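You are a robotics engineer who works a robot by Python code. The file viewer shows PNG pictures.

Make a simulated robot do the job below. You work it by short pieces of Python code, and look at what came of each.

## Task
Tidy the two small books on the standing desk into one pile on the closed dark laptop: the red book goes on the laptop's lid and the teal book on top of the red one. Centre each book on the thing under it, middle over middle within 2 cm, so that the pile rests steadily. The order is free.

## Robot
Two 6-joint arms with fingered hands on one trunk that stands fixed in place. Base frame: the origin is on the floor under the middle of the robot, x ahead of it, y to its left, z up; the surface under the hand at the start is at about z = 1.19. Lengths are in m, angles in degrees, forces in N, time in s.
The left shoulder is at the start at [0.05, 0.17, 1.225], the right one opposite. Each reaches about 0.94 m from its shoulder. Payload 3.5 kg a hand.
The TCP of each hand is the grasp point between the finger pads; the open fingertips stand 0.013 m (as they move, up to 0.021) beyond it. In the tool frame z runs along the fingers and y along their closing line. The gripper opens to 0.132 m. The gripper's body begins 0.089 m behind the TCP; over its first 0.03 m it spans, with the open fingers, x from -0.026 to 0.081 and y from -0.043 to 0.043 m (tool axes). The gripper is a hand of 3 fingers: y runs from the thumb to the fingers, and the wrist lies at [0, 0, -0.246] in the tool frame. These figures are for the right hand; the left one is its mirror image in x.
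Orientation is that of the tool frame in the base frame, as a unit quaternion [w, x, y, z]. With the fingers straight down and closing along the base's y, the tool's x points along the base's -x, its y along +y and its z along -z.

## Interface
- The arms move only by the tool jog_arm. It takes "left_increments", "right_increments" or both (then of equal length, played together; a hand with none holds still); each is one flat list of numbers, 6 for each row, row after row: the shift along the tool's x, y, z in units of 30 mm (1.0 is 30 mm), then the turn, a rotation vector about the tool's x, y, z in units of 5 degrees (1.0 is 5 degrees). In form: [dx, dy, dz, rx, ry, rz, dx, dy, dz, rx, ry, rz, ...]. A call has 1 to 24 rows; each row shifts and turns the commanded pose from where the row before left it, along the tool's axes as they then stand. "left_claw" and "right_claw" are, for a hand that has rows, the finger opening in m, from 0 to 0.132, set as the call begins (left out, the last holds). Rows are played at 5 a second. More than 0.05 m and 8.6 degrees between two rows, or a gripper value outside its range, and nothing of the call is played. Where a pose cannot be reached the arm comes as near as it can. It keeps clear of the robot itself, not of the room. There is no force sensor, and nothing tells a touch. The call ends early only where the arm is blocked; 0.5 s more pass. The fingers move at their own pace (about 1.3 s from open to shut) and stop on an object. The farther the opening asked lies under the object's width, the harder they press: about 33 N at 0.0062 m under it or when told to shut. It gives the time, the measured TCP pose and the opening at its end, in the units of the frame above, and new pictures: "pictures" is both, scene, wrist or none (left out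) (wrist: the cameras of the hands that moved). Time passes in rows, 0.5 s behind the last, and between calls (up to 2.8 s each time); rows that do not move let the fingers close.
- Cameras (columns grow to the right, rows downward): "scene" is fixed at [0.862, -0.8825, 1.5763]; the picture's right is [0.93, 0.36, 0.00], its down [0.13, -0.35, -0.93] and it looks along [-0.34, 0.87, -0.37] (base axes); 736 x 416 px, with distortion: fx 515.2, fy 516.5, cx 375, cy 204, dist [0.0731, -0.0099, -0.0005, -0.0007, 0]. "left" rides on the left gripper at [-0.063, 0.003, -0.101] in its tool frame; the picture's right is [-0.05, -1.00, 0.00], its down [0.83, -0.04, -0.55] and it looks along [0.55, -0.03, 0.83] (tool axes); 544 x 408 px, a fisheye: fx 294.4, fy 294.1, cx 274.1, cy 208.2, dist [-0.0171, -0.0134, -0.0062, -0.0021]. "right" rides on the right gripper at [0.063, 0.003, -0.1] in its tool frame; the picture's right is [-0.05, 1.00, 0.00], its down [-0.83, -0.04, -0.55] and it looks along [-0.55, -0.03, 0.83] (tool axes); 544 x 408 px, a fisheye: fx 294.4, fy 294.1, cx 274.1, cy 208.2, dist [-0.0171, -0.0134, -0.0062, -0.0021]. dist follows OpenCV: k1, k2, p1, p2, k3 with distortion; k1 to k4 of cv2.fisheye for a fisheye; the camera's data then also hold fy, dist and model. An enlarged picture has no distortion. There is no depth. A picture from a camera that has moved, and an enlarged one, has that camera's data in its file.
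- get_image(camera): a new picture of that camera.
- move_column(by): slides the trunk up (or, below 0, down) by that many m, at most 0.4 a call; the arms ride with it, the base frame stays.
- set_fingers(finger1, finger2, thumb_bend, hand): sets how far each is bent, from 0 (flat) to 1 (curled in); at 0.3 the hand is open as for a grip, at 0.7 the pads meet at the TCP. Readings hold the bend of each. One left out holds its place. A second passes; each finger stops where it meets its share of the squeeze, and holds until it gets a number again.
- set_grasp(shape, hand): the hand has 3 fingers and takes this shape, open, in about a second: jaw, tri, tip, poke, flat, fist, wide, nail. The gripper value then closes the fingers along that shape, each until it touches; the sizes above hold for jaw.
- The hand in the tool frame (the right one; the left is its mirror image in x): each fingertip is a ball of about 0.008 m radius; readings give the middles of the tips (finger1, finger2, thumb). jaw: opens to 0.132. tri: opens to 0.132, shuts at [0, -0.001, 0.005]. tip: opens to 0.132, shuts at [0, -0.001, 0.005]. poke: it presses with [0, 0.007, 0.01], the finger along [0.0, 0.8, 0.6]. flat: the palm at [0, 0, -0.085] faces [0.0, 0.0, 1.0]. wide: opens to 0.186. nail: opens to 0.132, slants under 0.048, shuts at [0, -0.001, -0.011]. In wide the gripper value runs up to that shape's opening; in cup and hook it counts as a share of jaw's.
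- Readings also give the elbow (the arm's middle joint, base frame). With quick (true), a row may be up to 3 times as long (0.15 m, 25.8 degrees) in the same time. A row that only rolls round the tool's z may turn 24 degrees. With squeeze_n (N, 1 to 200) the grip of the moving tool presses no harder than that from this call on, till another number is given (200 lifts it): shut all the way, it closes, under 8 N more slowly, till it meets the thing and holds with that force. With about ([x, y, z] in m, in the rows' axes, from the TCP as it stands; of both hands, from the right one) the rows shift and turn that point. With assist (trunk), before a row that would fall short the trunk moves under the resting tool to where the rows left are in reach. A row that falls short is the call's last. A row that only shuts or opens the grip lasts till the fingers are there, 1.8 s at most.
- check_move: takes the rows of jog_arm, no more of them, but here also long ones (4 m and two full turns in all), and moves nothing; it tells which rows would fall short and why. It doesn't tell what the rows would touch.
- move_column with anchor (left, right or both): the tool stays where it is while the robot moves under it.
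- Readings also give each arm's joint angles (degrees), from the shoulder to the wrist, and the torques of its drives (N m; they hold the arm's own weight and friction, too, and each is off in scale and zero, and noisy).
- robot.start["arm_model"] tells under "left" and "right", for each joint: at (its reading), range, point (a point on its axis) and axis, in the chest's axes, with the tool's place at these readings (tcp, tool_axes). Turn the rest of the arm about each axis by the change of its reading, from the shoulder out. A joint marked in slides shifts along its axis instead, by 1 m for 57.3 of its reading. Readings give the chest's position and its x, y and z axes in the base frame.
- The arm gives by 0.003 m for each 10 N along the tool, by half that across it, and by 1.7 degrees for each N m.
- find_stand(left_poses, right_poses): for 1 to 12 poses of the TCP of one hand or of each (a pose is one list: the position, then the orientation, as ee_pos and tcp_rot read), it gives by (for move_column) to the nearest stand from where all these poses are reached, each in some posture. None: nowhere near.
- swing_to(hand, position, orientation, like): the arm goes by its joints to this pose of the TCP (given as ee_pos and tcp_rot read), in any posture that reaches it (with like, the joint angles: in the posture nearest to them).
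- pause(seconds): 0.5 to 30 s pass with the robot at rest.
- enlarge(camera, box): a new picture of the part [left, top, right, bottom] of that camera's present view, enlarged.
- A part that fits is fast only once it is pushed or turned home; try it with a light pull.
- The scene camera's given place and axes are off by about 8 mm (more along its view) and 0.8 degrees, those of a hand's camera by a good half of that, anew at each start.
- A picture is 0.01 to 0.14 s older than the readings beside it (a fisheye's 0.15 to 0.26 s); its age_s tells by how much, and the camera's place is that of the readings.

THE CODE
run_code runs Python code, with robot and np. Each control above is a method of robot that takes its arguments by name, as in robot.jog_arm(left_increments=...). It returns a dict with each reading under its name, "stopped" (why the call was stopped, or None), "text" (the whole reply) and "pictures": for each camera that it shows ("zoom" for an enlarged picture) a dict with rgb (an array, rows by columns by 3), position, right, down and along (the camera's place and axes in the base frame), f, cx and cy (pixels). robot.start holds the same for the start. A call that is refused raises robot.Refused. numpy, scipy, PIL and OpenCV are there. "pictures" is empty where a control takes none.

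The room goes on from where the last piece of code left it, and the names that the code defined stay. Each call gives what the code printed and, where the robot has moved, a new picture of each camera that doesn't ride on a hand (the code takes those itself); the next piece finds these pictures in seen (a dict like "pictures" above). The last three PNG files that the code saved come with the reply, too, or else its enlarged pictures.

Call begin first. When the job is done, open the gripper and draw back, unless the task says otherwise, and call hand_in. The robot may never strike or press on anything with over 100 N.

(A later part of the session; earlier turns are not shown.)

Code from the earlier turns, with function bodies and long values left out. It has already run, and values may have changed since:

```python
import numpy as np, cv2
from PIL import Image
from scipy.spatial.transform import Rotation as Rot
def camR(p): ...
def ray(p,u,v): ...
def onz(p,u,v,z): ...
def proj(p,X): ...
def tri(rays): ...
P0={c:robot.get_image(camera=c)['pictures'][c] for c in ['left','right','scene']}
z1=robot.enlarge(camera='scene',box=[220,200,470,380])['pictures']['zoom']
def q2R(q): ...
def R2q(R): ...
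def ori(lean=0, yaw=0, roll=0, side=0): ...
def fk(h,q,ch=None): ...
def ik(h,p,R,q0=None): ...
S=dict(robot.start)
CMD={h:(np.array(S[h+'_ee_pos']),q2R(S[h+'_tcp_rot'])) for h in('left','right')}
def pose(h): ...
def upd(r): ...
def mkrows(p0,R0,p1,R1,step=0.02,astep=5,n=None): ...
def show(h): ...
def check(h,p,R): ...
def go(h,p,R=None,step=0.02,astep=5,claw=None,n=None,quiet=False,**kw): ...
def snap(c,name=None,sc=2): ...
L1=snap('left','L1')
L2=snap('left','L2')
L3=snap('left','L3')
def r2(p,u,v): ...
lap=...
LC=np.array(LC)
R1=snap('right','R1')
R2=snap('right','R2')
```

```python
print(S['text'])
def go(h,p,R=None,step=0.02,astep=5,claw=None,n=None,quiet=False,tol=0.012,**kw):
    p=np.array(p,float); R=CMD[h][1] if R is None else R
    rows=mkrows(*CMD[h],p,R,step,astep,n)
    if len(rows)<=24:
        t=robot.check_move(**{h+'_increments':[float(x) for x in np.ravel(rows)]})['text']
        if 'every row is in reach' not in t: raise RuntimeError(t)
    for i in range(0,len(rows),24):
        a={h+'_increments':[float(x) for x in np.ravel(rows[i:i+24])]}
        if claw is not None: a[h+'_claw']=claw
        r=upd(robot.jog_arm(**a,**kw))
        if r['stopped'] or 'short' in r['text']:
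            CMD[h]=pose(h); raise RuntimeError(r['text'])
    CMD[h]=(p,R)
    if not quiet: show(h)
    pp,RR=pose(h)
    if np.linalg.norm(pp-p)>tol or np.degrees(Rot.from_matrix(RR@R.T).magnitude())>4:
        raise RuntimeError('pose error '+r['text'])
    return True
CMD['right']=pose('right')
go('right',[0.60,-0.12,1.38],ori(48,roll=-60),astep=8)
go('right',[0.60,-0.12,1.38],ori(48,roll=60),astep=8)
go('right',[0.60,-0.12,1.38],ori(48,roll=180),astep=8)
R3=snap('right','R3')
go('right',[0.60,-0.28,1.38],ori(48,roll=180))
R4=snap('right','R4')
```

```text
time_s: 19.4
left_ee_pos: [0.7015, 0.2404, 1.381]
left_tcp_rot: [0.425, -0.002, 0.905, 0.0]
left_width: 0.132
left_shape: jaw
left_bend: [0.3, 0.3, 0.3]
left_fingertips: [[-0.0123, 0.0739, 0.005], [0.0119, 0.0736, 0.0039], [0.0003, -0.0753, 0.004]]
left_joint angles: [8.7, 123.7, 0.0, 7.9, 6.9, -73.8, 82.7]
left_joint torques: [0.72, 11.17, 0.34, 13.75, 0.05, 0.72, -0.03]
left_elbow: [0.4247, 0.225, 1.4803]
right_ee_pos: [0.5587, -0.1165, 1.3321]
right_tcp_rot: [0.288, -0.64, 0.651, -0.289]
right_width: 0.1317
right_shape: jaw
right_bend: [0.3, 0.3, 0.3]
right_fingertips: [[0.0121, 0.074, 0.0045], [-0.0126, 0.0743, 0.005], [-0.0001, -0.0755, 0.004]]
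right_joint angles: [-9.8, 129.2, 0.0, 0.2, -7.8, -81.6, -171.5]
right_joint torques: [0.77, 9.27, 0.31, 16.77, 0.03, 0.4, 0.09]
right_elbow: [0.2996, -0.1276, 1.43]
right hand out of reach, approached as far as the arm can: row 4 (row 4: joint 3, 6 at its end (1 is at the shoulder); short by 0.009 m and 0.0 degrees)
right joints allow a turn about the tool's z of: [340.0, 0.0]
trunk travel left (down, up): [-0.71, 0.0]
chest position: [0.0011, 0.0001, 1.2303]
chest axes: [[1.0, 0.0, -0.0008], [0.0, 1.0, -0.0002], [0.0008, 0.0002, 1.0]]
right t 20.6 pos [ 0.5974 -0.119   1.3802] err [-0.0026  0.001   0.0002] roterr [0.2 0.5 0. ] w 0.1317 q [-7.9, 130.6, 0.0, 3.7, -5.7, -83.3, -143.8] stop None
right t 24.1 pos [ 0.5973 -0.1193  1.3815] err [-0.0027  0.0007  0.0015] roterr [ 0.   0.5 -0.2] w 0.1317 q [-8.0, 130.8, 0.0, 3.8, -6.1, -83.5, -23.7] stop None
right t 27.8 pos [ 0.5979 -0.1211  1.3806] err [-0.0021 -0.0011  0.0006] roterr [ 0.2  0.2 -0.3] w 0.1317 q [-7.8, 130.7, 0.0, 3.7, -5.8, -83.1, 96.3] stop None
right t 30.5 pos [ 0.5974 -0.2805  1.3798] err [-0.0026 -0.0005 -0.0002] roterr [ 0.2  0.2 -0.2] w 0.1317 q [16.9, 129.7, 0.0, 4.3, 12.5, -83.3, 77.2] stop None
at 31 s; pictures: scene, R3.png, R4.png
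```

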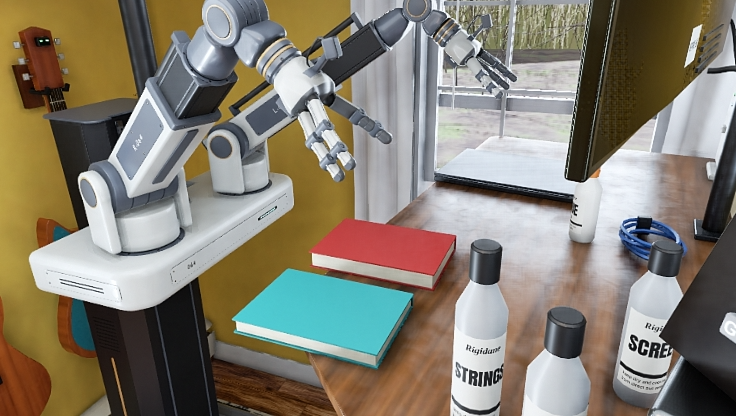

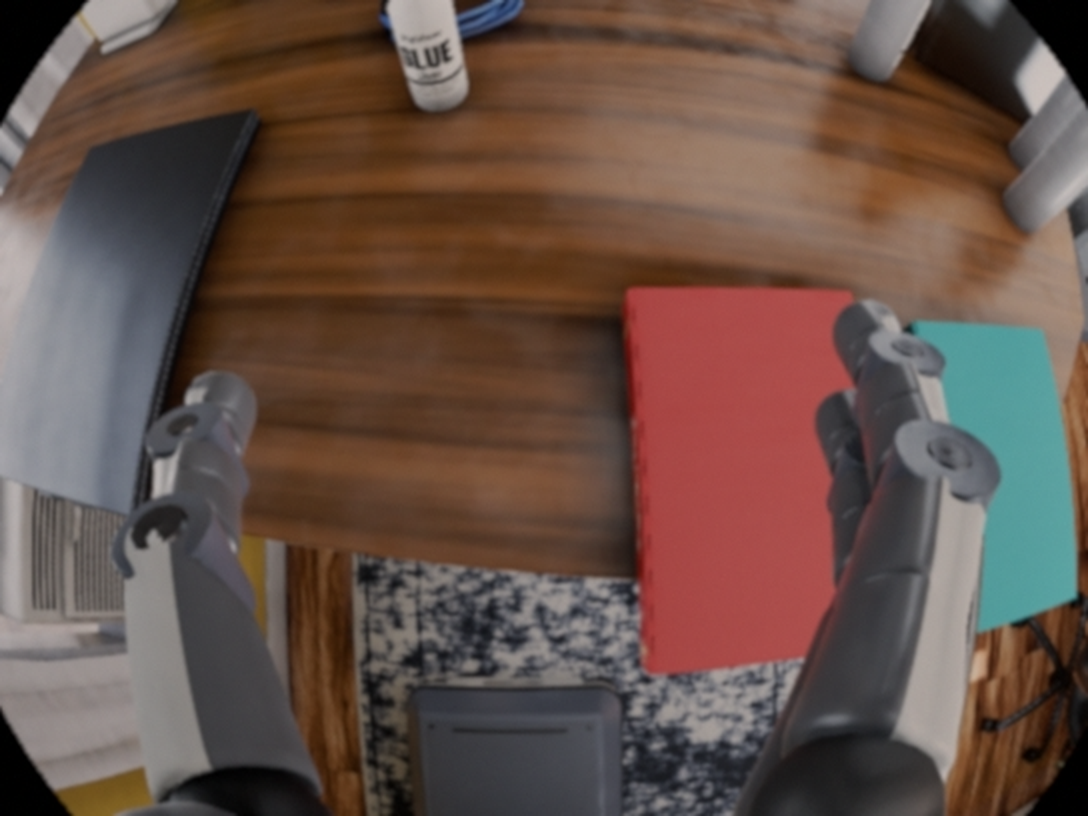

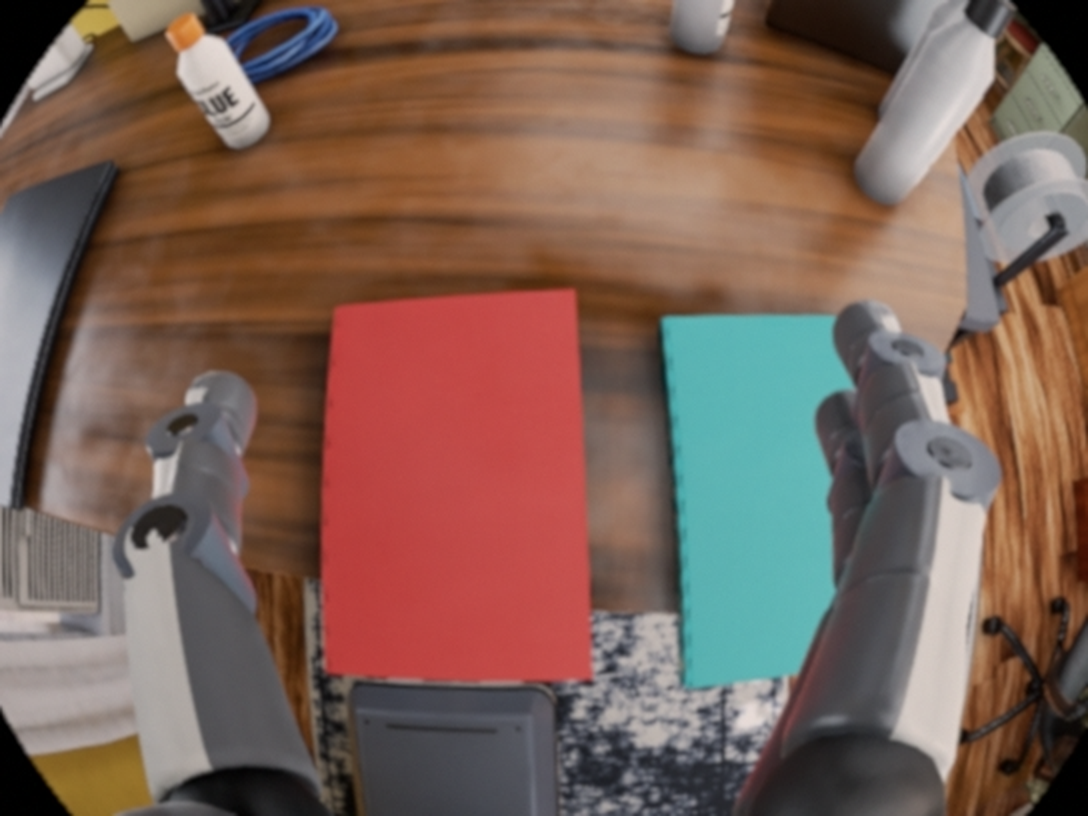

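```python
go('right',[0.60,-0.39,1.38],ori(48,roll=180))
R5=snap('right','R5')
r=upd(robot.set_grasp(shape='wide',hand='right')); print(S['right_width'],S['right_bend'],S['right_fingertips'])
R6=snap('right','R6')
for w in (0.17,0.16,0.15,0.14,0.13,0.12,0.186):
    upd(robot.jog_arm(right_increments=[0]*6,right_claw=w)); print(w,S['right_width'],S['right_bend'],S['right_fingertips'])
    if w==0.14: R7=snap('right'); robot.enlarge(camera='scene',box=[200,20,440,220])
```

```text
right t 32.1 pos [ 0.5977 -0.39    1.3807] err [-0.0023  0.      0.0007] roterr [0.3 0.2 0.1] w 0.1317 q [31.2, 126.7, 0.0, 6.3, 22.8, -83.9, 65.5] stop None
0.1849 [0.03, 0.03, 0.0] [[0.0114, 0.1016, -0.0124], [-0.0125, 0.1019, -0.0116], [-0.0004, -0.1017, -0.0147]]
0.17 0.17 [0.13, 0.13, 0.0] [[0.0118, 0.094, -0.007], [-0.0127, 0.0919, -0.0065], [0.0004, -0.0929, -0.0076]]
0.16 0.1619 [0.19, 0.19, 0.07] [[0.0118, 0.0856, -0.0028], [-0.0128, 0.0859, -0.0028], [-0.0005, -0.0878, -0.0039]]
0.15 0.1486 [0.24, 0.24, 0.2] [[0.0114, 0.0812, 0.0013], [-0.012, 0.0813, 0.0017], [0.0003, -0.082, 0.0009]]
0.14 0.1344 [0.27, 0.27, 0.3] [[0.0116, 0.0779, 0.0028], [-0.0125, 0.0776, 0.0022], [-0.0003, -0.0793, 0.0014]]
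0.13 0.128 [0.33, 0.33, 0.31] [[0.0124, 0.0697, 0.0053], [-0.0119, 0.0704, 0.0059], [-0.0015, -0.0654, 0.0065]]
0.12 0.1162 [0.37, 0.37, 0.36] [[0.0127, 0.0624, 0.0071], [-0.012, 0.0629, 0.0073], [-0.0003, -0.0625, 0.0059]]
0.186 0.1848 [0.03, 0.03, 0.0] [[0.0114, 0.1027, -0.012], [-0.0121, 0.1019, -0.0115], [0.0002, -0.1023, -0.0152]]
at 44 s; pictures: scene, R5.png, R6.png
```

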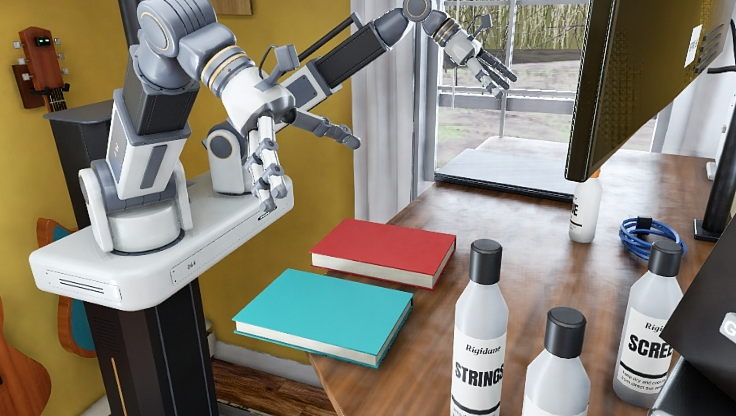

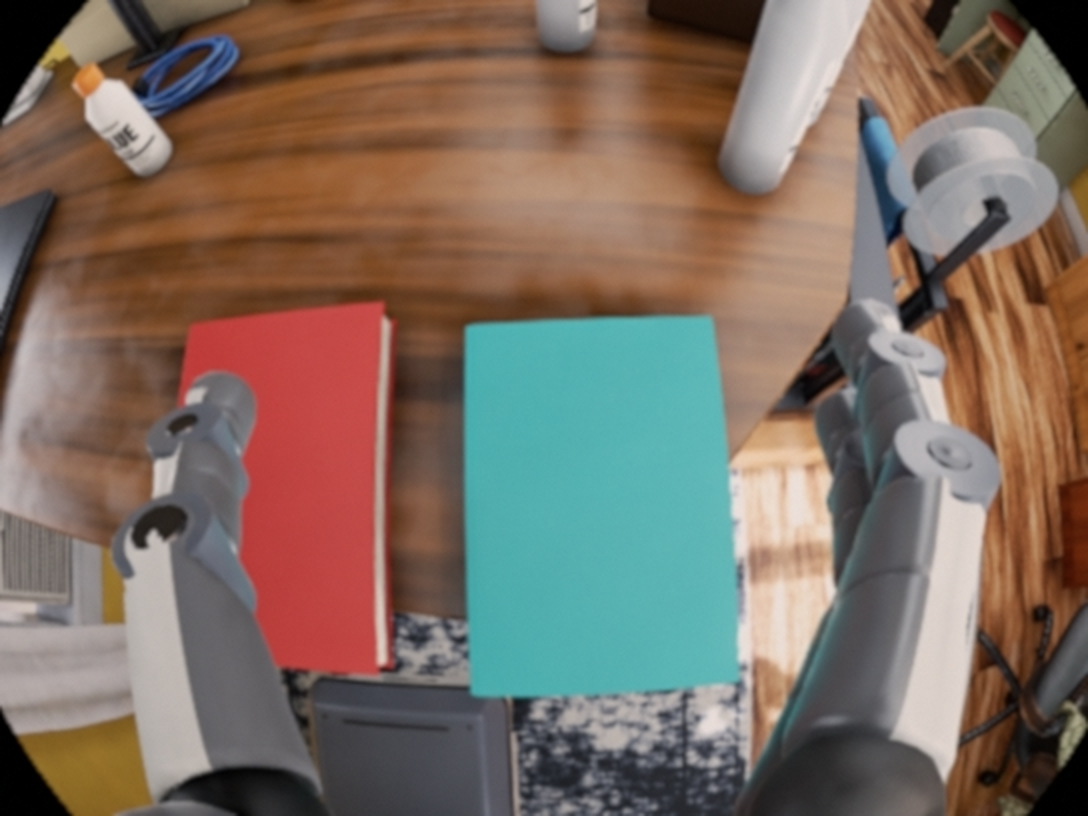

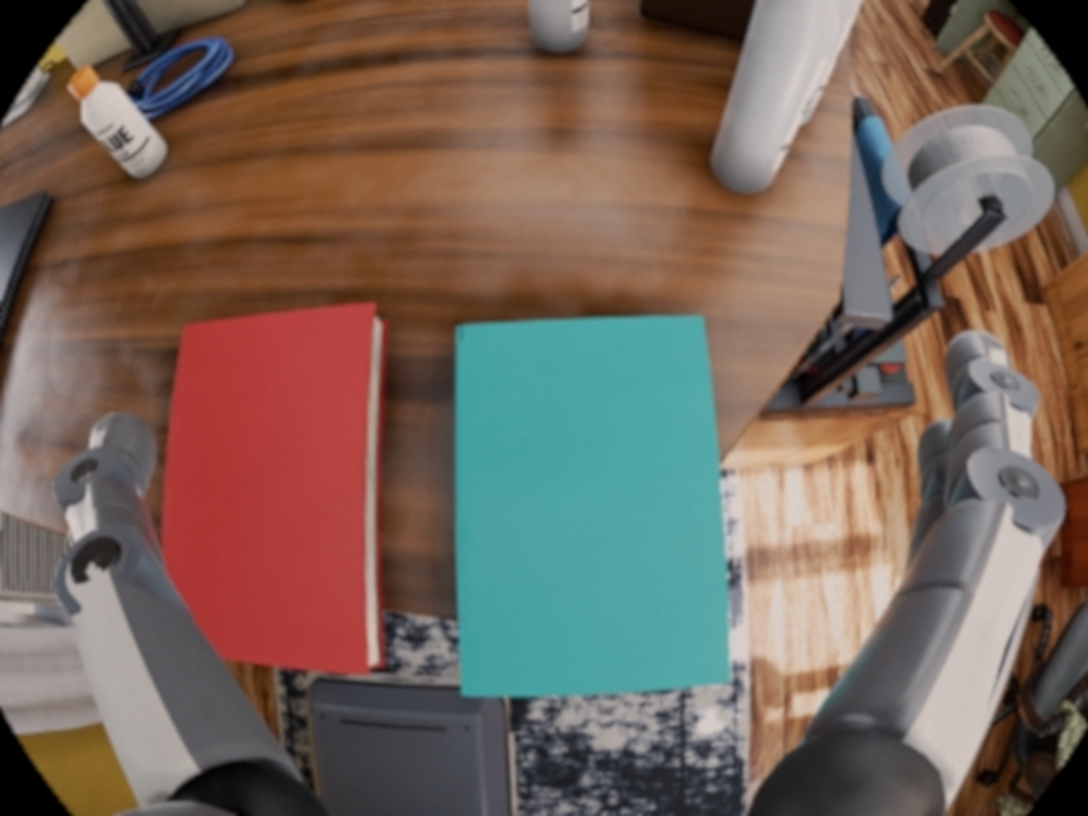

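```python
red={'nl':[(R3,650,673),(R4,328,674),(R1,1062,193),(R2,952,162)],'nr':[(R4,592,681),(R5,378,674),(R6,369,674)],
'fr':[(R3,852,291),(R4,575,289),(R5,384,302),(R6,375,302)],'fl':[(R3,629,288),(R4,335,306),(R5,190,324),(R6,184,325),(R1,641,108),(R2,513,111)]}
teal={'nl':[(R4,688,687),(R5,472,696),(R6,462,696)],'nr':[(R3,1077,598),(R5,739,682),(R6,730,682)],'fr':[(R3,1043,329),(R5,712,315),(R6,704,315)],'fl':[(R3,915,322),(R4,665,317),(R5,466,325),(R6,457,325)]}
BK={}
for n,d in(('red',red),('teal',teal)):
    C=[]
    for k,v in d.items():
        X,e=tri([r2(*a) for a in v]); C.append(X); print(n,k,X,np.round(e,4))
    C=np.array(C); BK[n]=C; print(C.mean(0),np.linalg.norm(C-np.roll(C,-1,0),axis=1))
print('lap fr',tri([r2(R3,250,110),r2(R4,110,160),r2(R1,483,418),r2(R2,417,421)]))
print(R5['position'],R6['position'],R5['along'],R6['along'])
# scene
for n,C in BK.items(): print(n,proj(z1,C))
print(S['text'])
```

```text
red nl [ 0.5106 -0.1609  1.2191] [0.0049 0.0025 0.0042 0.0032]
red nr [ 0.5066 -0.2905  1.2087] [0.0015 0.0031 0.0026]
red fr [ 0.705  -0.2923  1.2116] [0.0026 0.0015 0.0033 0.0024]
red fl [ 0.7038 -0.1618  1.2188] [0.004  0.0023 0.0036 0.0013 0.0026 0.0027]
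[ 0.6065 -0.2264  1.2145] [0.1301 0.1984 0.1307 0.1932]
teal nl [ 0.4972 -0.338   1.2056] [0.0003 0.0029 0.0029]
teal nr [ 0.4942 -0.4727  1.2001] [0.0026 0.0032 0.0026]
teal fr [ 0.6898 -0.4729  1.2018] [0.0039 0.0033 0.0026]
teal fl [ 0.689  -0.3386  1.2062] [0.0035 0.0009 0.0031 0.0028]
[ 0.5926 -0.4056  1.2035] [0.1349 0.1956 0.1344 0.1919]
lap fr (array([0.8852, 0.0977, 1.2151]), [0.00388615348167251, 0.0015018769274253625, 0.0026510667068526104, 0.0020923887461194706])
[ 0.5656 -0.394   1.4942] [ 0.5643 -0.3927  1.4948] [ 0.2432  0.0343 -0.9694] [ 0.243   0.0311 -0.9695]
red [[347.8119  57.9163]
 [255.6689 148.908 ]
 [554.7512 205.3867]
 [607.5674 101.4494]]
teal [[203.7931 185.5692]
 [ 60.1618 317.6895]
 [412.101  409.2947]
 [503.2983 249.0188]]
time_s: 44.2
left_ee_pos: [0.6998, 0.2392, 1.3822]
left_tcp_rot: [0.425, -0.002, 0.905, 0.0]
left_width: 0.132
left_shape: jaw
left_bend: [0.3, 0.3, 0.3]
left_fingertips: [[-0.0123, 0.0739, 0.005], [0.0119, 0.0736, 0.0039], [0.0003, -0.0753, 0.004]]
left_joint angles: [8.7, 123.7, 0.0, 7.9, 6.9, -73.8, 82.7]
left_joint torques: [0.78, 11.69, 0.12, 12.97, 0.08, 0.72, -0.03]
left_elbow: [0.4247, 0.225, 1.4803]
right_ee_pos: [0.5977, -0.3897, 1.3805]
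right_tcp_rot: [-0.002, 0.914, -0.001, 0.406]
right_width: 0.1848
right_shape: wide
right_bend: [0.03, 0.03, 0.0]
right_fingertips: [[0.0114, 0.1027, -0.012], [-0.0121, 0.1019, -0.0115], [0.0002, -0.1023, -0.0152]]
right_joint angles: [31.1, 126.7, 0.0, 6.3, 22.7, -83.8, 65.6]
right_joint torques: [0.86, 10.88, 0.06, 15.71, 0.45, 0.41, 0.1]
right_elbow: [0.3464, -0.3476, 1.4807]
right joints allow a turn about the tool's z of: [100.0, -230.0]
trunk travel left (down, up): [-0.71, 0.0]
chest position: [-0.0001, -0.0002, 1.2311]
chest axes: [[1.0, 0.0, -0.0008], [0.0, 1.0, 0.0002], [0.0008, -0.0002, 1.0]]
at 44 s; pictures: none, as the robot has not moved
```

```python
def snap(c,name=None,sc=2,wait=True):
    if wait: upd(robot.pause(seconds=0.8))
    p=robot.get_image(camera=c)['pictures'][c]
    if name: Image.fromarray(p['rgb']).resize((p['rgb'].shape[1]*sc,p['rgb'].shape[0]*sc),Image.LANCZOS).save(name+'.png')
    return p
go('right',[0.50,-0.52,1.38],ori(48,roll=180))
R8=snap('right')
upd(robot.set_grasp(shape='wide',hand='left'))
go('left',[0.62,0.05,1.38],ori(48))
L4=snap('left','L4')
go('left',[0.60,-0.12,1.37],ori(48))
L5=snap('left','L5')
go('left',[0.60,-0.226,1.35],ori(42))
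L6=snap('left','L6')
```

```text
right t 46.4 pos [ 0.4948 -0.5173  1.382 ] err [-0.0052  0.0027  0.002 ] roterr [ 0.3  0.1 -0. ] w 0.1848 q [53.1, 126.1, 0.0, 6.9, 36.5, -92.1, 49.9] stop None
left t 51.5 pos [0.62   0.0491 1.3792] err [ 0.     -0.0009 -0.0008] roterr [-0.1 -0.4 -0.2] w 0.186 q [-17.3, 127.9, 0.0, 5.2, -12.9, -81.1, 103.8] stop None
left t 54.7 pos [ 0.6002 -0.1192  1.3676] err [ 0.0002  0.0008 -0.0024] roterr [ 0.1 -0.2  0.2] w 0.186 q [-38.4, 123.0, 0.0, 7.7, -27.8, -82.7, 121.7] stop None
left t 57.2 pos [ 0.5987 -0.2282  1.3468] err [-0.0013 -0.0022 -0.0032] roterr [ 0.2 -0.1 -0.2] w 0.186 q [-46.0, 118.6, 0.0, 11.9, -28.9, -86.9, 129.0] stop None
at 58 s; pictures: scene, L4.png, L5.png, L6.png
```

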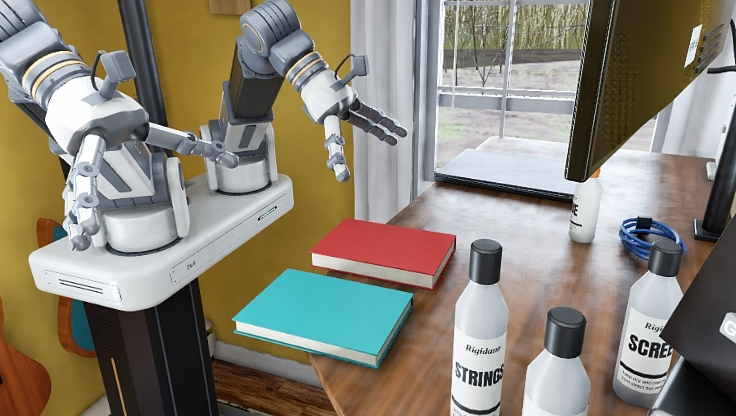

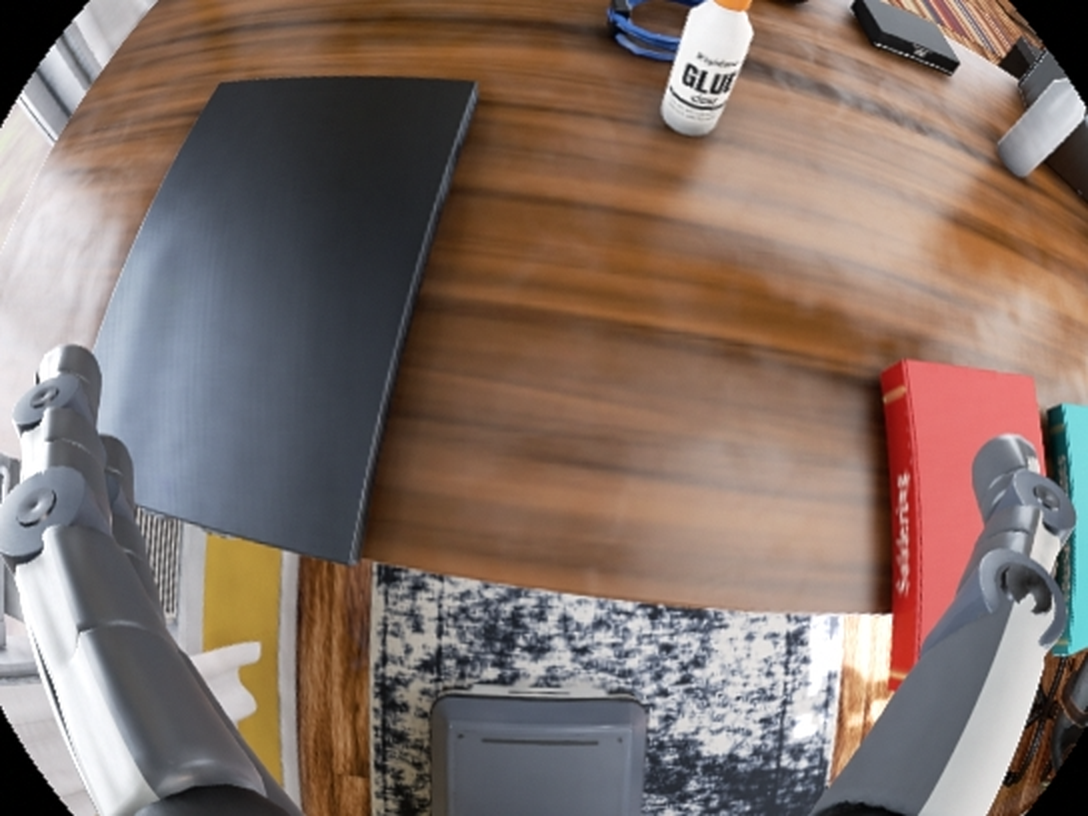

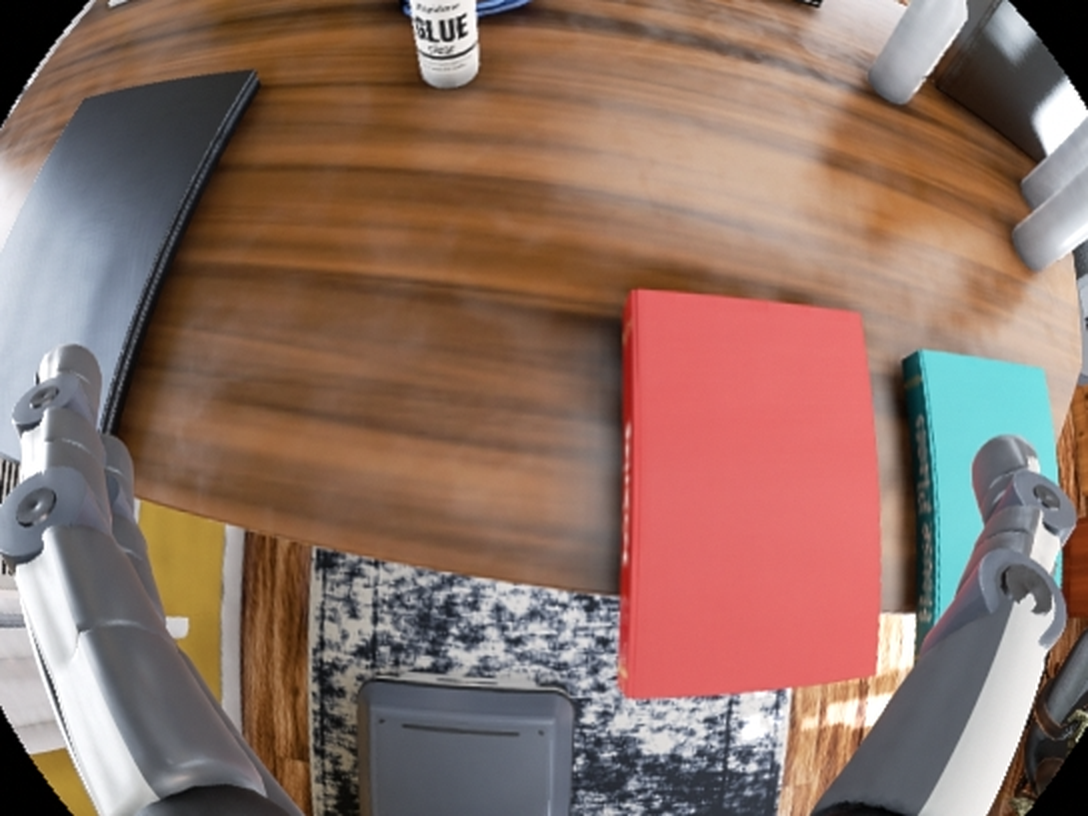

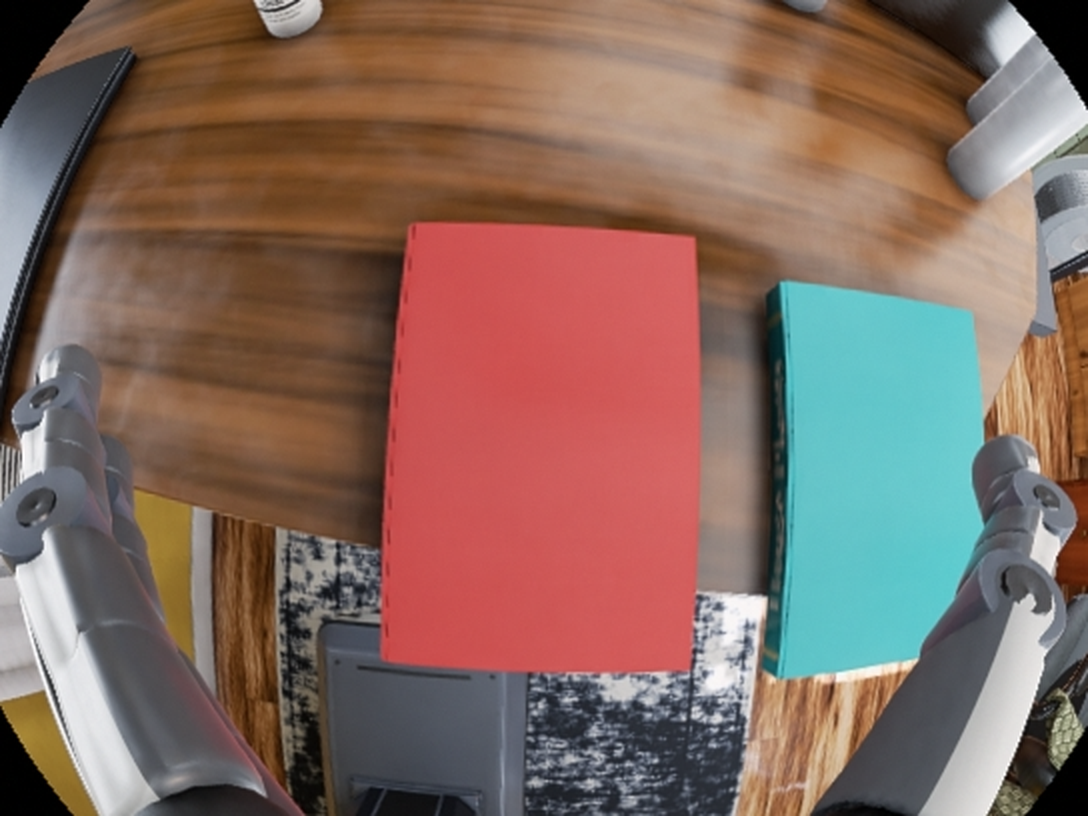

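```python
obs={'red nl':[(L5,631,698),(L6,382,660)],'red nr':[(L5,875,676),(L6,690,670)],'red fr':[(L4,1033,377),(L5,861,312),(L6,695,237)],'red fl':[(L4,902,360),(L5,633,290),(L6,410,224)],
'red fl bottom':[(L4,880,376),(L5,622,313)],
'teal fl':[(L4,1062,404),(L5,918,350),(L6,781,281)],'teal fl bottom':[(L4,1046,411),(L5,902,361),(L6,766,295)],'teal fr':[(L5,1043,368),(L6,971,310)],
'lap fr':[(L4,475,81),(L5,252,70),(L6,129,46)],'lap fl':[(L4,219,82),(L5,84,98),(L3,445,151)],'lap nr':[(L4,350,564),(L1,688,604),(L3,737,750)]}
for k,v in obs.items():
    X,e=tri([r2(*a) for a in v]); print(k,X,np.round(e,4))
for z in (1.21,1.215,1.22):
    C=np.array([(lambda o,d:o+d*(z-o[2])/d[2])(*r2(L6,u,v)) for u,v in [(382,660),(690,670),(695,237),(410,224)]]); print(z,C[:,:2].tolist(),C.mean(0),np.linalg.norm(C-np.roll(C,-1,0),axis=1))
def thick(top,bot,zt):
    X=onz(z1,*top,zt); zs=np.linspace(0,0.04,401); uv=proj(z1,X-np.outer(zs,[0,0,1])); return zs[np.argmin(np.abs(uv[:,1]-bot[1]))]
print(thick((574,174),(574,210),1.217),thick((283,120),(287,155),1.217),thick((441,360),(441,391),1.21),thick((106,276),(110,305),1.21))
```

```text
red nl [ 0.5068 -0.1655  1.2254] [0.0005 0.0005]
red nr [ 0.5043 -0.2973  1.2174] [0.0005 0.0005]
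red fr [ 0.7008 -0.2968  1.2208] [0.0009 0.0008 0.0007]
red fl [ 0.7004 -0.1644  1.2207] [0.0007 0.0009 0.0008]
red fl bottom [ 0.6987 -0.1636  1.1949] [0.0005 0.0005]
teal fl [ 0.6857 -0.3427  1.2131] [0.0007 0.0004 0.001 ]
teal fl bottom [ 0.6854 -0.3427  1.1935] [0.0008 0.0008 0.0009]
teal fr [ 0.6864 -0.473   1.2137] [0.0008 0.0008]
lap fr [0.8874 0.1003 1.2154] [0.0005 0.0006 0.0005]
lap fl [0.9104 0.3034 1.219 ] [0.0011 0.0015 0.001 ]
lap nr [0.5797 0.1363 1.2173] [0.0007 0.0008 0.001 ]
1.21 [[0.5027941946879084, -0.16158064846607867], [0.5026772939568549, -0.29937121401041356], [0.7069643155122904, -0.299741940132169], [0.7065606738053067, -0.16113321850614226]] [ 0.6047 -0.2305  1.21  ] [0.1378 0.2043 0.1386 0.2038]
1.215 [[0.5042662902939088, -0.1628260973913731], [0.5041516962071143, -0.2978978277828994], [0.7044077978423556, -0.29826123886673545], [0.7040121206520844, -0.16238749596261146]] [ 0.6042 -0.2303  1.215 ] [0.1351 0.2003 0.1359 0.1997]
1.22 [[0.5057383858999089, -0.1640715463166675], [0.5056260984573737, -0.2964244415553854], [0.701851280172421, -0.29678053760130196], [0.7014635674988622, -0.1636417734190806]] [ 0.6037 -0.2302  1.22  ] [0.1324 0.1962 0.1331 0.1957]
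0.024900000000000002 0.026000000000000002 0.0181 0.0183
at 58 s; pictures: none, as the robot has not moved
```

```python
for p,R in [([0.6025,-0.2305,1.26],ori(16)),([0.6025,-0.2305,1.211],ori(16)),([0.6025,-0.2305,1.28],ori(16)),([0.745,0.22,1.265],ori(16,-7)),([0.745,0.22,1.28],ori(17,-7))]: print(ik('left',np.array(p),R))
go('left',[0.6025,-0.2305,1.26],ori(16),claw=0.164)
L7=snap('left','L7'); show('left'); print(S['left_fingertips'],S['left_joint torques'])
z=robot.enlarge(camera='scene',box=[280,150,480,300])['pictures']['zoom']; Image.fromarray(z['rgb']).save('z.png')
```

```text
(array([ -39.6,  113.1,    0. ,   15. ,  -10.2, -100.5,  126.6]), True)
(array([-39.6, 109.2,   0. ,  14. , -10.1, -96.7, 127.3]), True)
(array([ -39.6,  114.6,    0. ,   15.5,  -10.3, -102. ,  126.3]), True)
(array([  5.3, 113.4,   0. ,  15.2,   3.4, -97.8,  78.6]), True)
(array([  5.4, 114.6,   0. ,  15.3,   3.6, -98. ,  78.6]), True)
left t 59.7 pos [ 0.6007 -0.2322  1.2587] err [-0.0018 -0.0017 -0.0013] roterr [ 0.2 -0.4 -0.1] w 0.1629 q [-39.9, 112.9, 0.0, 15.0, -10.7, -100.2, 126.6] stop None
left t 60.5 pos [ 0.6009 -0.2322  1.259 ] err [-0.0016 -0.0017 -0.001 ] roterr [ 0.2 -0.4 -0.1] w 0.1629 q [-39.9, 113.0, 0.0, 15.0, -10.7, -100.2, 126.6] stop None
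[[-0.0127, 0.0909, -0.0052], [0.012, 0.0899, -0.0047], [0.0006, -0.0897, -0.0058]] [0.63, 14.74, 0.21, 9.24, -0.19, 0.19, -0.01]
at 61 s; pictures: scene, L7.png, z.png
```

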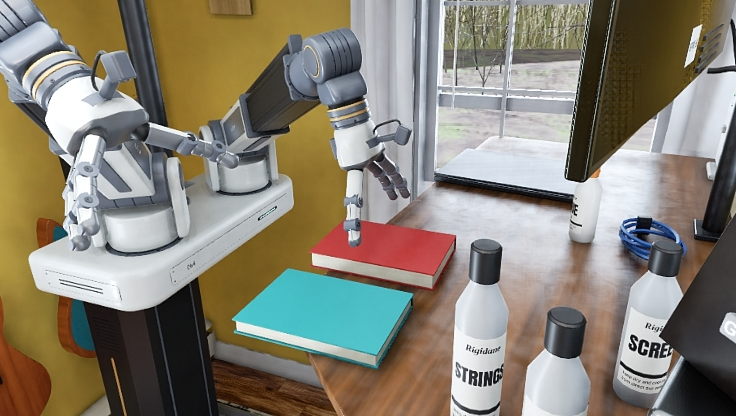

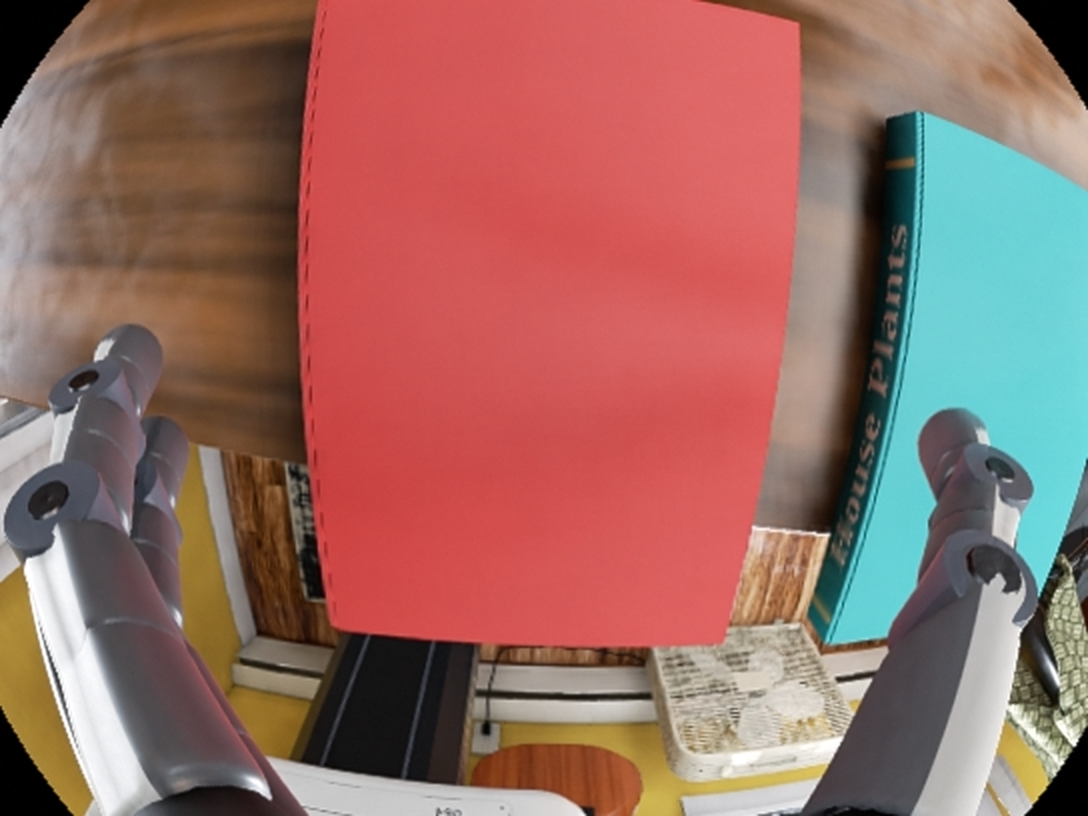

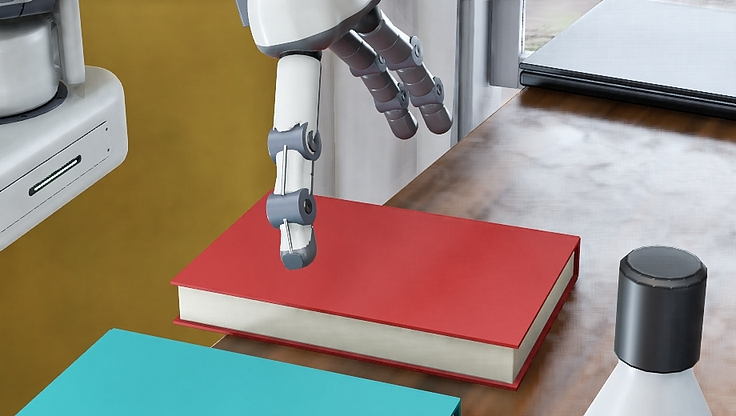

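```python
def tips(h):
    p,R=pose(h); return p+np.array(S[h+'_fingertips'])@R.T
print(tips('left'),proj(L7,tips('left'))*2+.5)
print(proj(z,tips('left')))
obs={'red nl':[(L5,631,698),(L6,382,660),(L7,331,628)],'red nr':[(L5,875,676),(L6,690,670),(L7,725,643)],'red fr':[(L4,1033,377),(L5,861,312),(L6,695,237),(L7,799,23)],
'teal fl':[(L4,1062,404),(L5,918,350),(L6,781,281),(L7,918,111)],'teal fl bottom':[(L4,1046,411),(L5,902,361),(L6,766,295),(L7,887,118)],'teal nl':[(L6,779,679),(L7,826,645)]}
for k,v in obs.items():
    X,e=tri([r2(*a) for a in v]); print(k,X,np.round(e,4))
```

```text
[[ 0.6117 -0.1414  1.268 ]
 [ 0.5882 -0.1423  1.2605]
 [ 0.5986 -0.3219  1.264 ]] [[134.5735 348.3347]
 [167.2414 438.9104]
 [930.595  434.3743]]
[[416.4656 144.4133]
 [378.1281 151.3802]
 [267.8488 276.8478]]
red nl [ 0.5067 -0.1649  1.2225] [0.0015 0.0003 0.0016]
red nr [ 0.5041 -0.2983  1.2167] [0.0006 0.001  0.0011]
red fr [ 0.7017 -0.2973  1.2207] [0.0017 0.0008 0.0007 0.0024]
teal fl [ 0.6868 -0.3439  1.2126] [0.0015 0.0012 0.0008 0.0028]
teal fl bottom [ 0.6868 -0.344   1.1927] [0.0017 0.0012 0.0011 0.003 ]
teal nl [ 0.4962 -0.3436  1.2137] [0.0007 0.0007]
at 61 s; pictures: none, as the robot has not moved
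```

```python
go('left',[0.6035,-0.228,1.235],ori(16),step=0.01)
go('left',[0.6035,-0.228,1.210],ori(16),step=0.006)
L8=snap('left','L8'); show('left'); print(tips('left'),S['left_joint torques'])
z=robot.enlarge(camera='scene',box=[290,170,470,300])['pictures']['zoom']; Image.fromarray(z['rgb']).save('z.png')
```

```text
left t 61.6 pos [ 0.6039 -0.2294  1.2319] err [ 0.0004 -0.0014 -0.0031] roterr [ 0.2 -0.4 -0.1] w 0.1629 q [-39.6, 110.9, 0.0, 14.3, -10.6, -98.1, 126.7] stop None
left t 63.1 pos [ 0.6018 -0.2293  1.2084] err [-0.0017 -0.0013 -0.0016] roterr [ 0.3 -0.4 -0.2] w 0.1629 q [-39.6, 108.9, 0.0, 13.8, -10.6, -96.2, 127.1] stop None
left t 63.9 pos [ 0.602  -0.2293  1.208 ] err [-0.0015 -0.0013 -0.002 ] roterr [ 0.2 -0.4 -0.1] w 0.1629 q [-39.6, 108.9, 0.0, 13.8, -10.6, -96.1, 127.1] stop None
[[ 0.6128 -0.1385  1.217 ]
 [ 0.5893 -0.1394  1.2095]
 [ 0.5997 -0.319   1.213 ]] [0.27, 14.8, -0.01, 8.16, -0.22, 0.16, -0.02]
at 64 s; pictures: scene, L8.png, z.png
```

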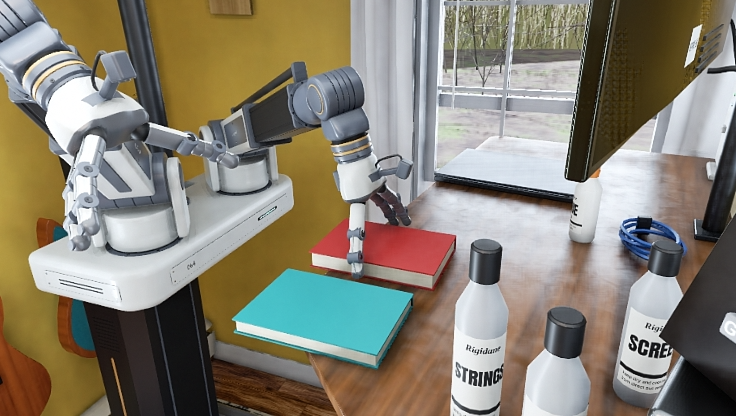

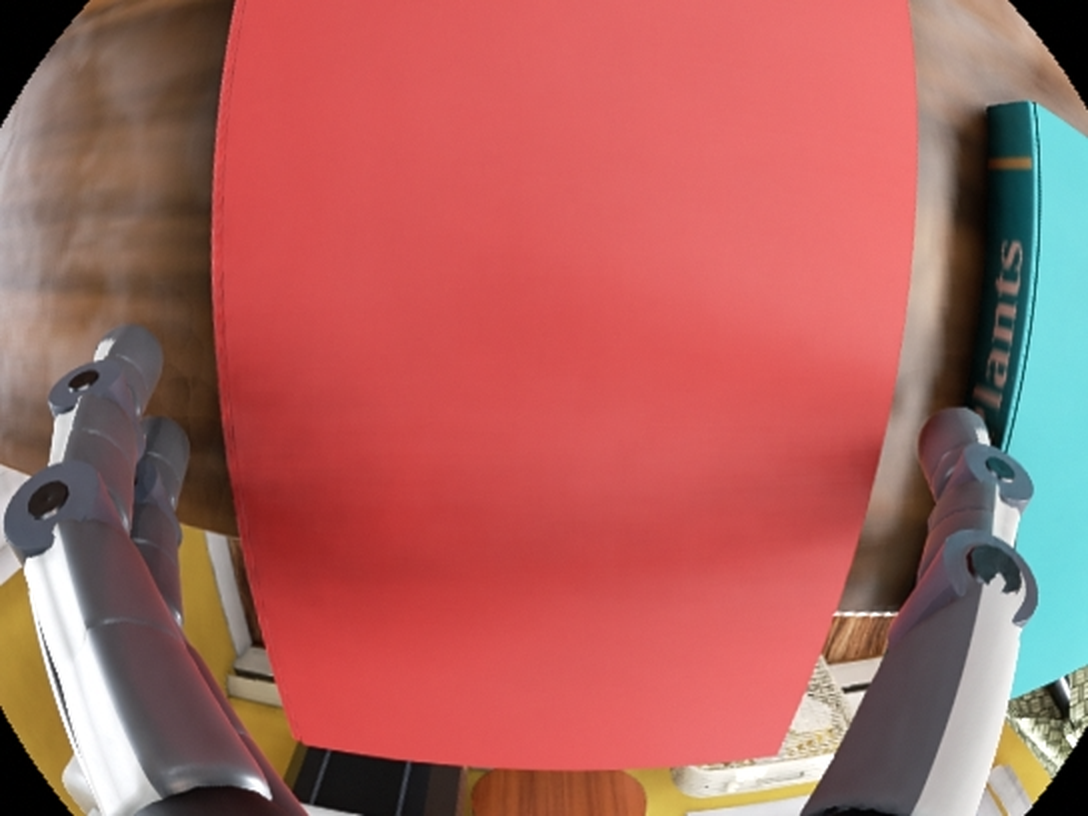

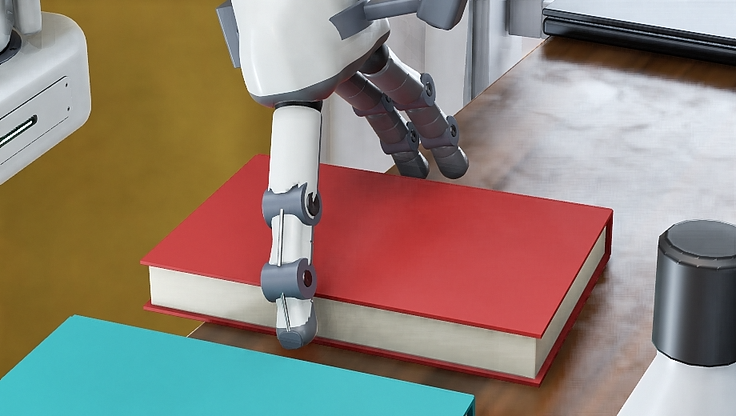

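```python
def grip(h,w,n=1,**kw):
    upd(robot.jog_arm(**{h+'_increments':[0]*6*n,h+'_claw':w},**kw)); print('grip',w,S[h+'_width'],S[h+'_bend'],S[h+'_fingertips'],S[h+'_joint torques'])
grip('left',0.148,2)
grip('left',0.115,6,squeeze_n=30)
L9=snap('left','L9'); show('left'); print(tips('left'),S['left_joint torques']); print(S['text'])
z=robot.enlarge(camera='scene',box=[290,170,470,300])['pictures']['zoom']; Image.fromarray(z['rgb']).save('z.png')
```

```text
grip 0.148 0.1435 [0.23, 0.23, 0.28] [[-0.0118, 0.081, 0.0006], [0.012, 0.0821, -0.001], [-0.0003, -0.0843, -0.0018]] [0.37, 14.53, 0.17, 7.78, -0.23, 0.18, -0.02]
grip 0.115 0.1257 [0.32, 0.32, 0.31] [[-0.0117, 0.0705, 0.0047], [0.0127, 0.0699, 0.0047], [0.0, -0.0749, 0.0021]] [-1.05, 13.42, 0.36, 9.01, 0.12, 0.2, -0.07]
left t 67.9 pos [ 0.6031 -0.229   1.2085] err [-0.0004 -0.001  -0.0015] roterr [-0.1 -0.6 -0.1] w 0.1253 q [-39.5, 109.0, 0.0, 13.7, -10.3, -95.8, 127.1] stop None
[[ 0.6158 -0.1585  1.2072]
 [ 0.5924 -0.1591  1.2003]
 [ 0.6035 -0.3039  1.2066]] [-0.61, 13.52, 0.52, 8.69, 0.16, 0.23, -0.06]
time_s: 67.9
left_ee_pos: [0.6031, -0.229, 1.2085]
left_tcp_rot: [0.144, 0.001, 0.99, -0.001]
left_width: 0.1253
left_shape: wide
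left_bend: [0.32, 0.33, 0.31]
left_fingertips: [[-0.0117, 0.0705, 0.0047], [0.0127, 0.0699, 0.0047], [0.0, -0.0749, 0.0021]]
left_joint angles: [-39.5, 109.0, 0.0, 13.7, -10.3, -95.8, 127.1]
left_joint torques: [-0.61, 13.52, 0.52, 8.69, 0.16, 0.23, -0.06]
left_elbow: [0.4591, -0.1648, 1.4078]
right_ee_pos: [0.4943, -0.5193, 1.383]
right_tcp_rot: [-0.002, 0.914, -0.002, 0.406]
right_width: 0.1848
right_shape: wide
right_bend: [0.03, 0.03, 0.0]
right_fingertips: [[0.0125, 0.1013, -0.0122], [-0.012, 0.101, -0.013], [0.0004, -0.1021, -0.0158]]
right_joint angles: [53.0, 126.2, 0.0, 6.9, 36.4, -92.1, 50.0]
right_joint torques: [1.16, 10.92, 0.41, 15.51, 0.62, 0.31, 0.07]
right_elbow: [0.262, -0.4532, 1.4846]
trunk travel left (down, up): [-0.71, 0.0]
chest position: [-0.0002, -0.0008, 1.2303]
chest axes: [[1.0, 0.0, -0.0006], [0.0, 1.0, 0.0006], [0.0006, -0.0006, 1.0]]
at 68 s; pictures: scene, L9.png, z.png
```

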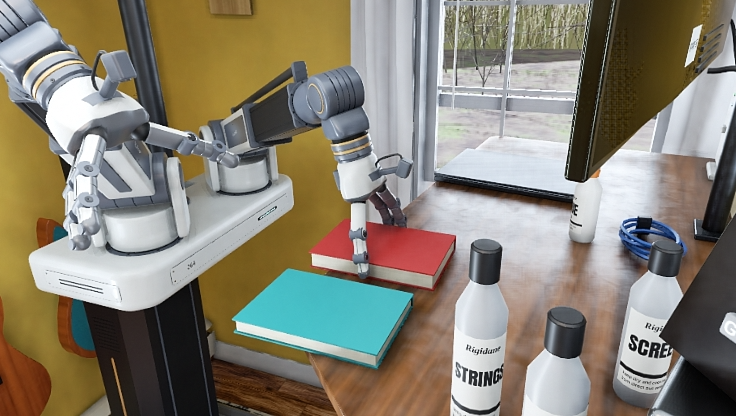

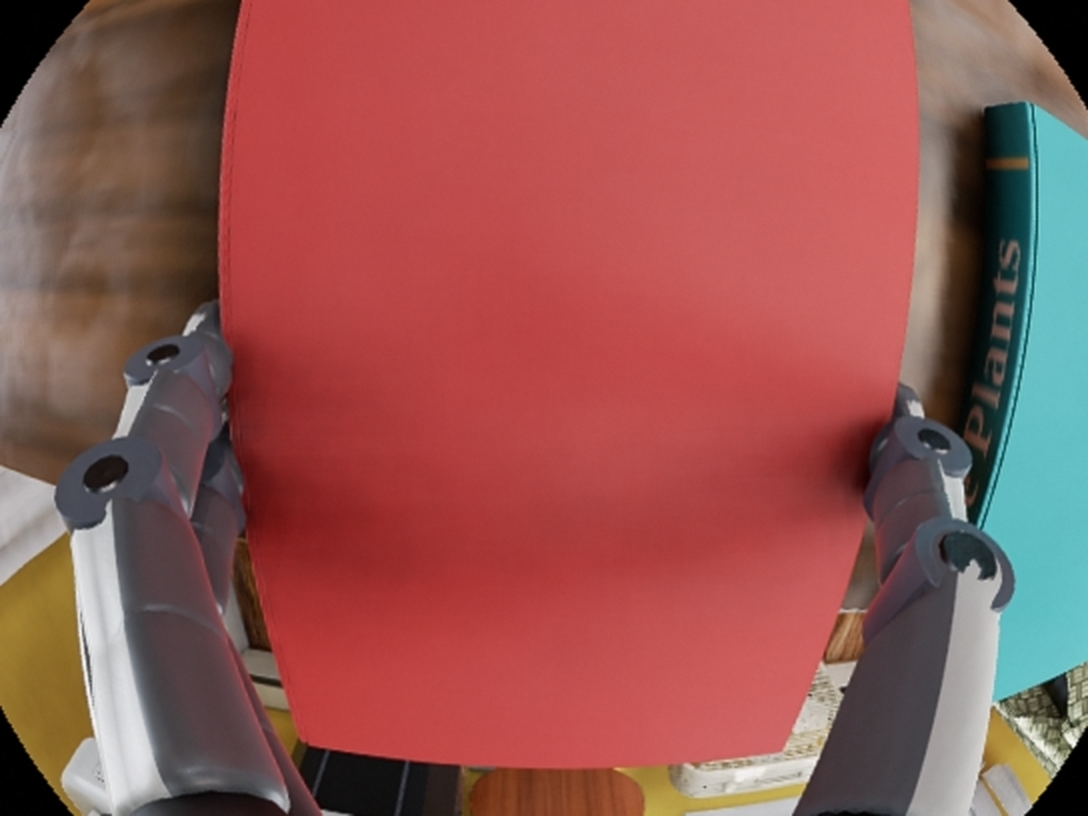

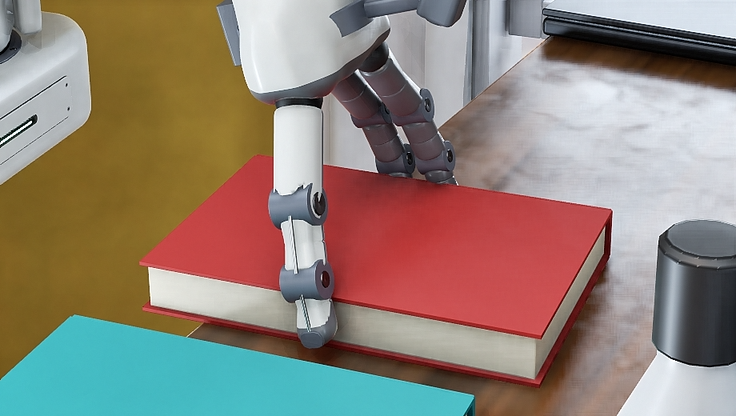

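```python
go('left',[0.6035,-0.228,1.226],ori(16),step=0.004)
L10=snap('left','L10'); show('left'); print(S['left_fingertips'],S['left_joint torques'])
z=robot.enlarge(camera='scene',box=[290,170,470,300])['pictures']['zoom']; Image.fromarray(z['rgb']).save('z.png')
```

```text
left t 69.3 pos [ 0.6031 -0.2283  1.2229] err [-0.0004 -0.0003 -0.0031] roterr [ 0.2 -0.3 -0.1] w 0.1253 q [-39.5, 110.2, 0.0, 14.1, -10.6, -97.5, 126.8] stop None
left t 70.1 pos [ 0.6031 -0.2283  1.2227] err [-0.0004 -0.0003 -0.0033] roterr [ 0.2 -0.3 -0.1] w 0.1253 q [-39.5, 110.2, 0.0, 14.1, -10.6, -97.5, 126.8] stop None
[[-0.0118, 0.0699, 0.0048], [0.0127, 0.0699, 0.0047], [0.0, -0.0749, 0.0021]] [0.47, 18.07, 0.26, 9.98, -0.47, 0.47, -0.02]
at 70 s; pictures: scene, L10.png, z.png
```

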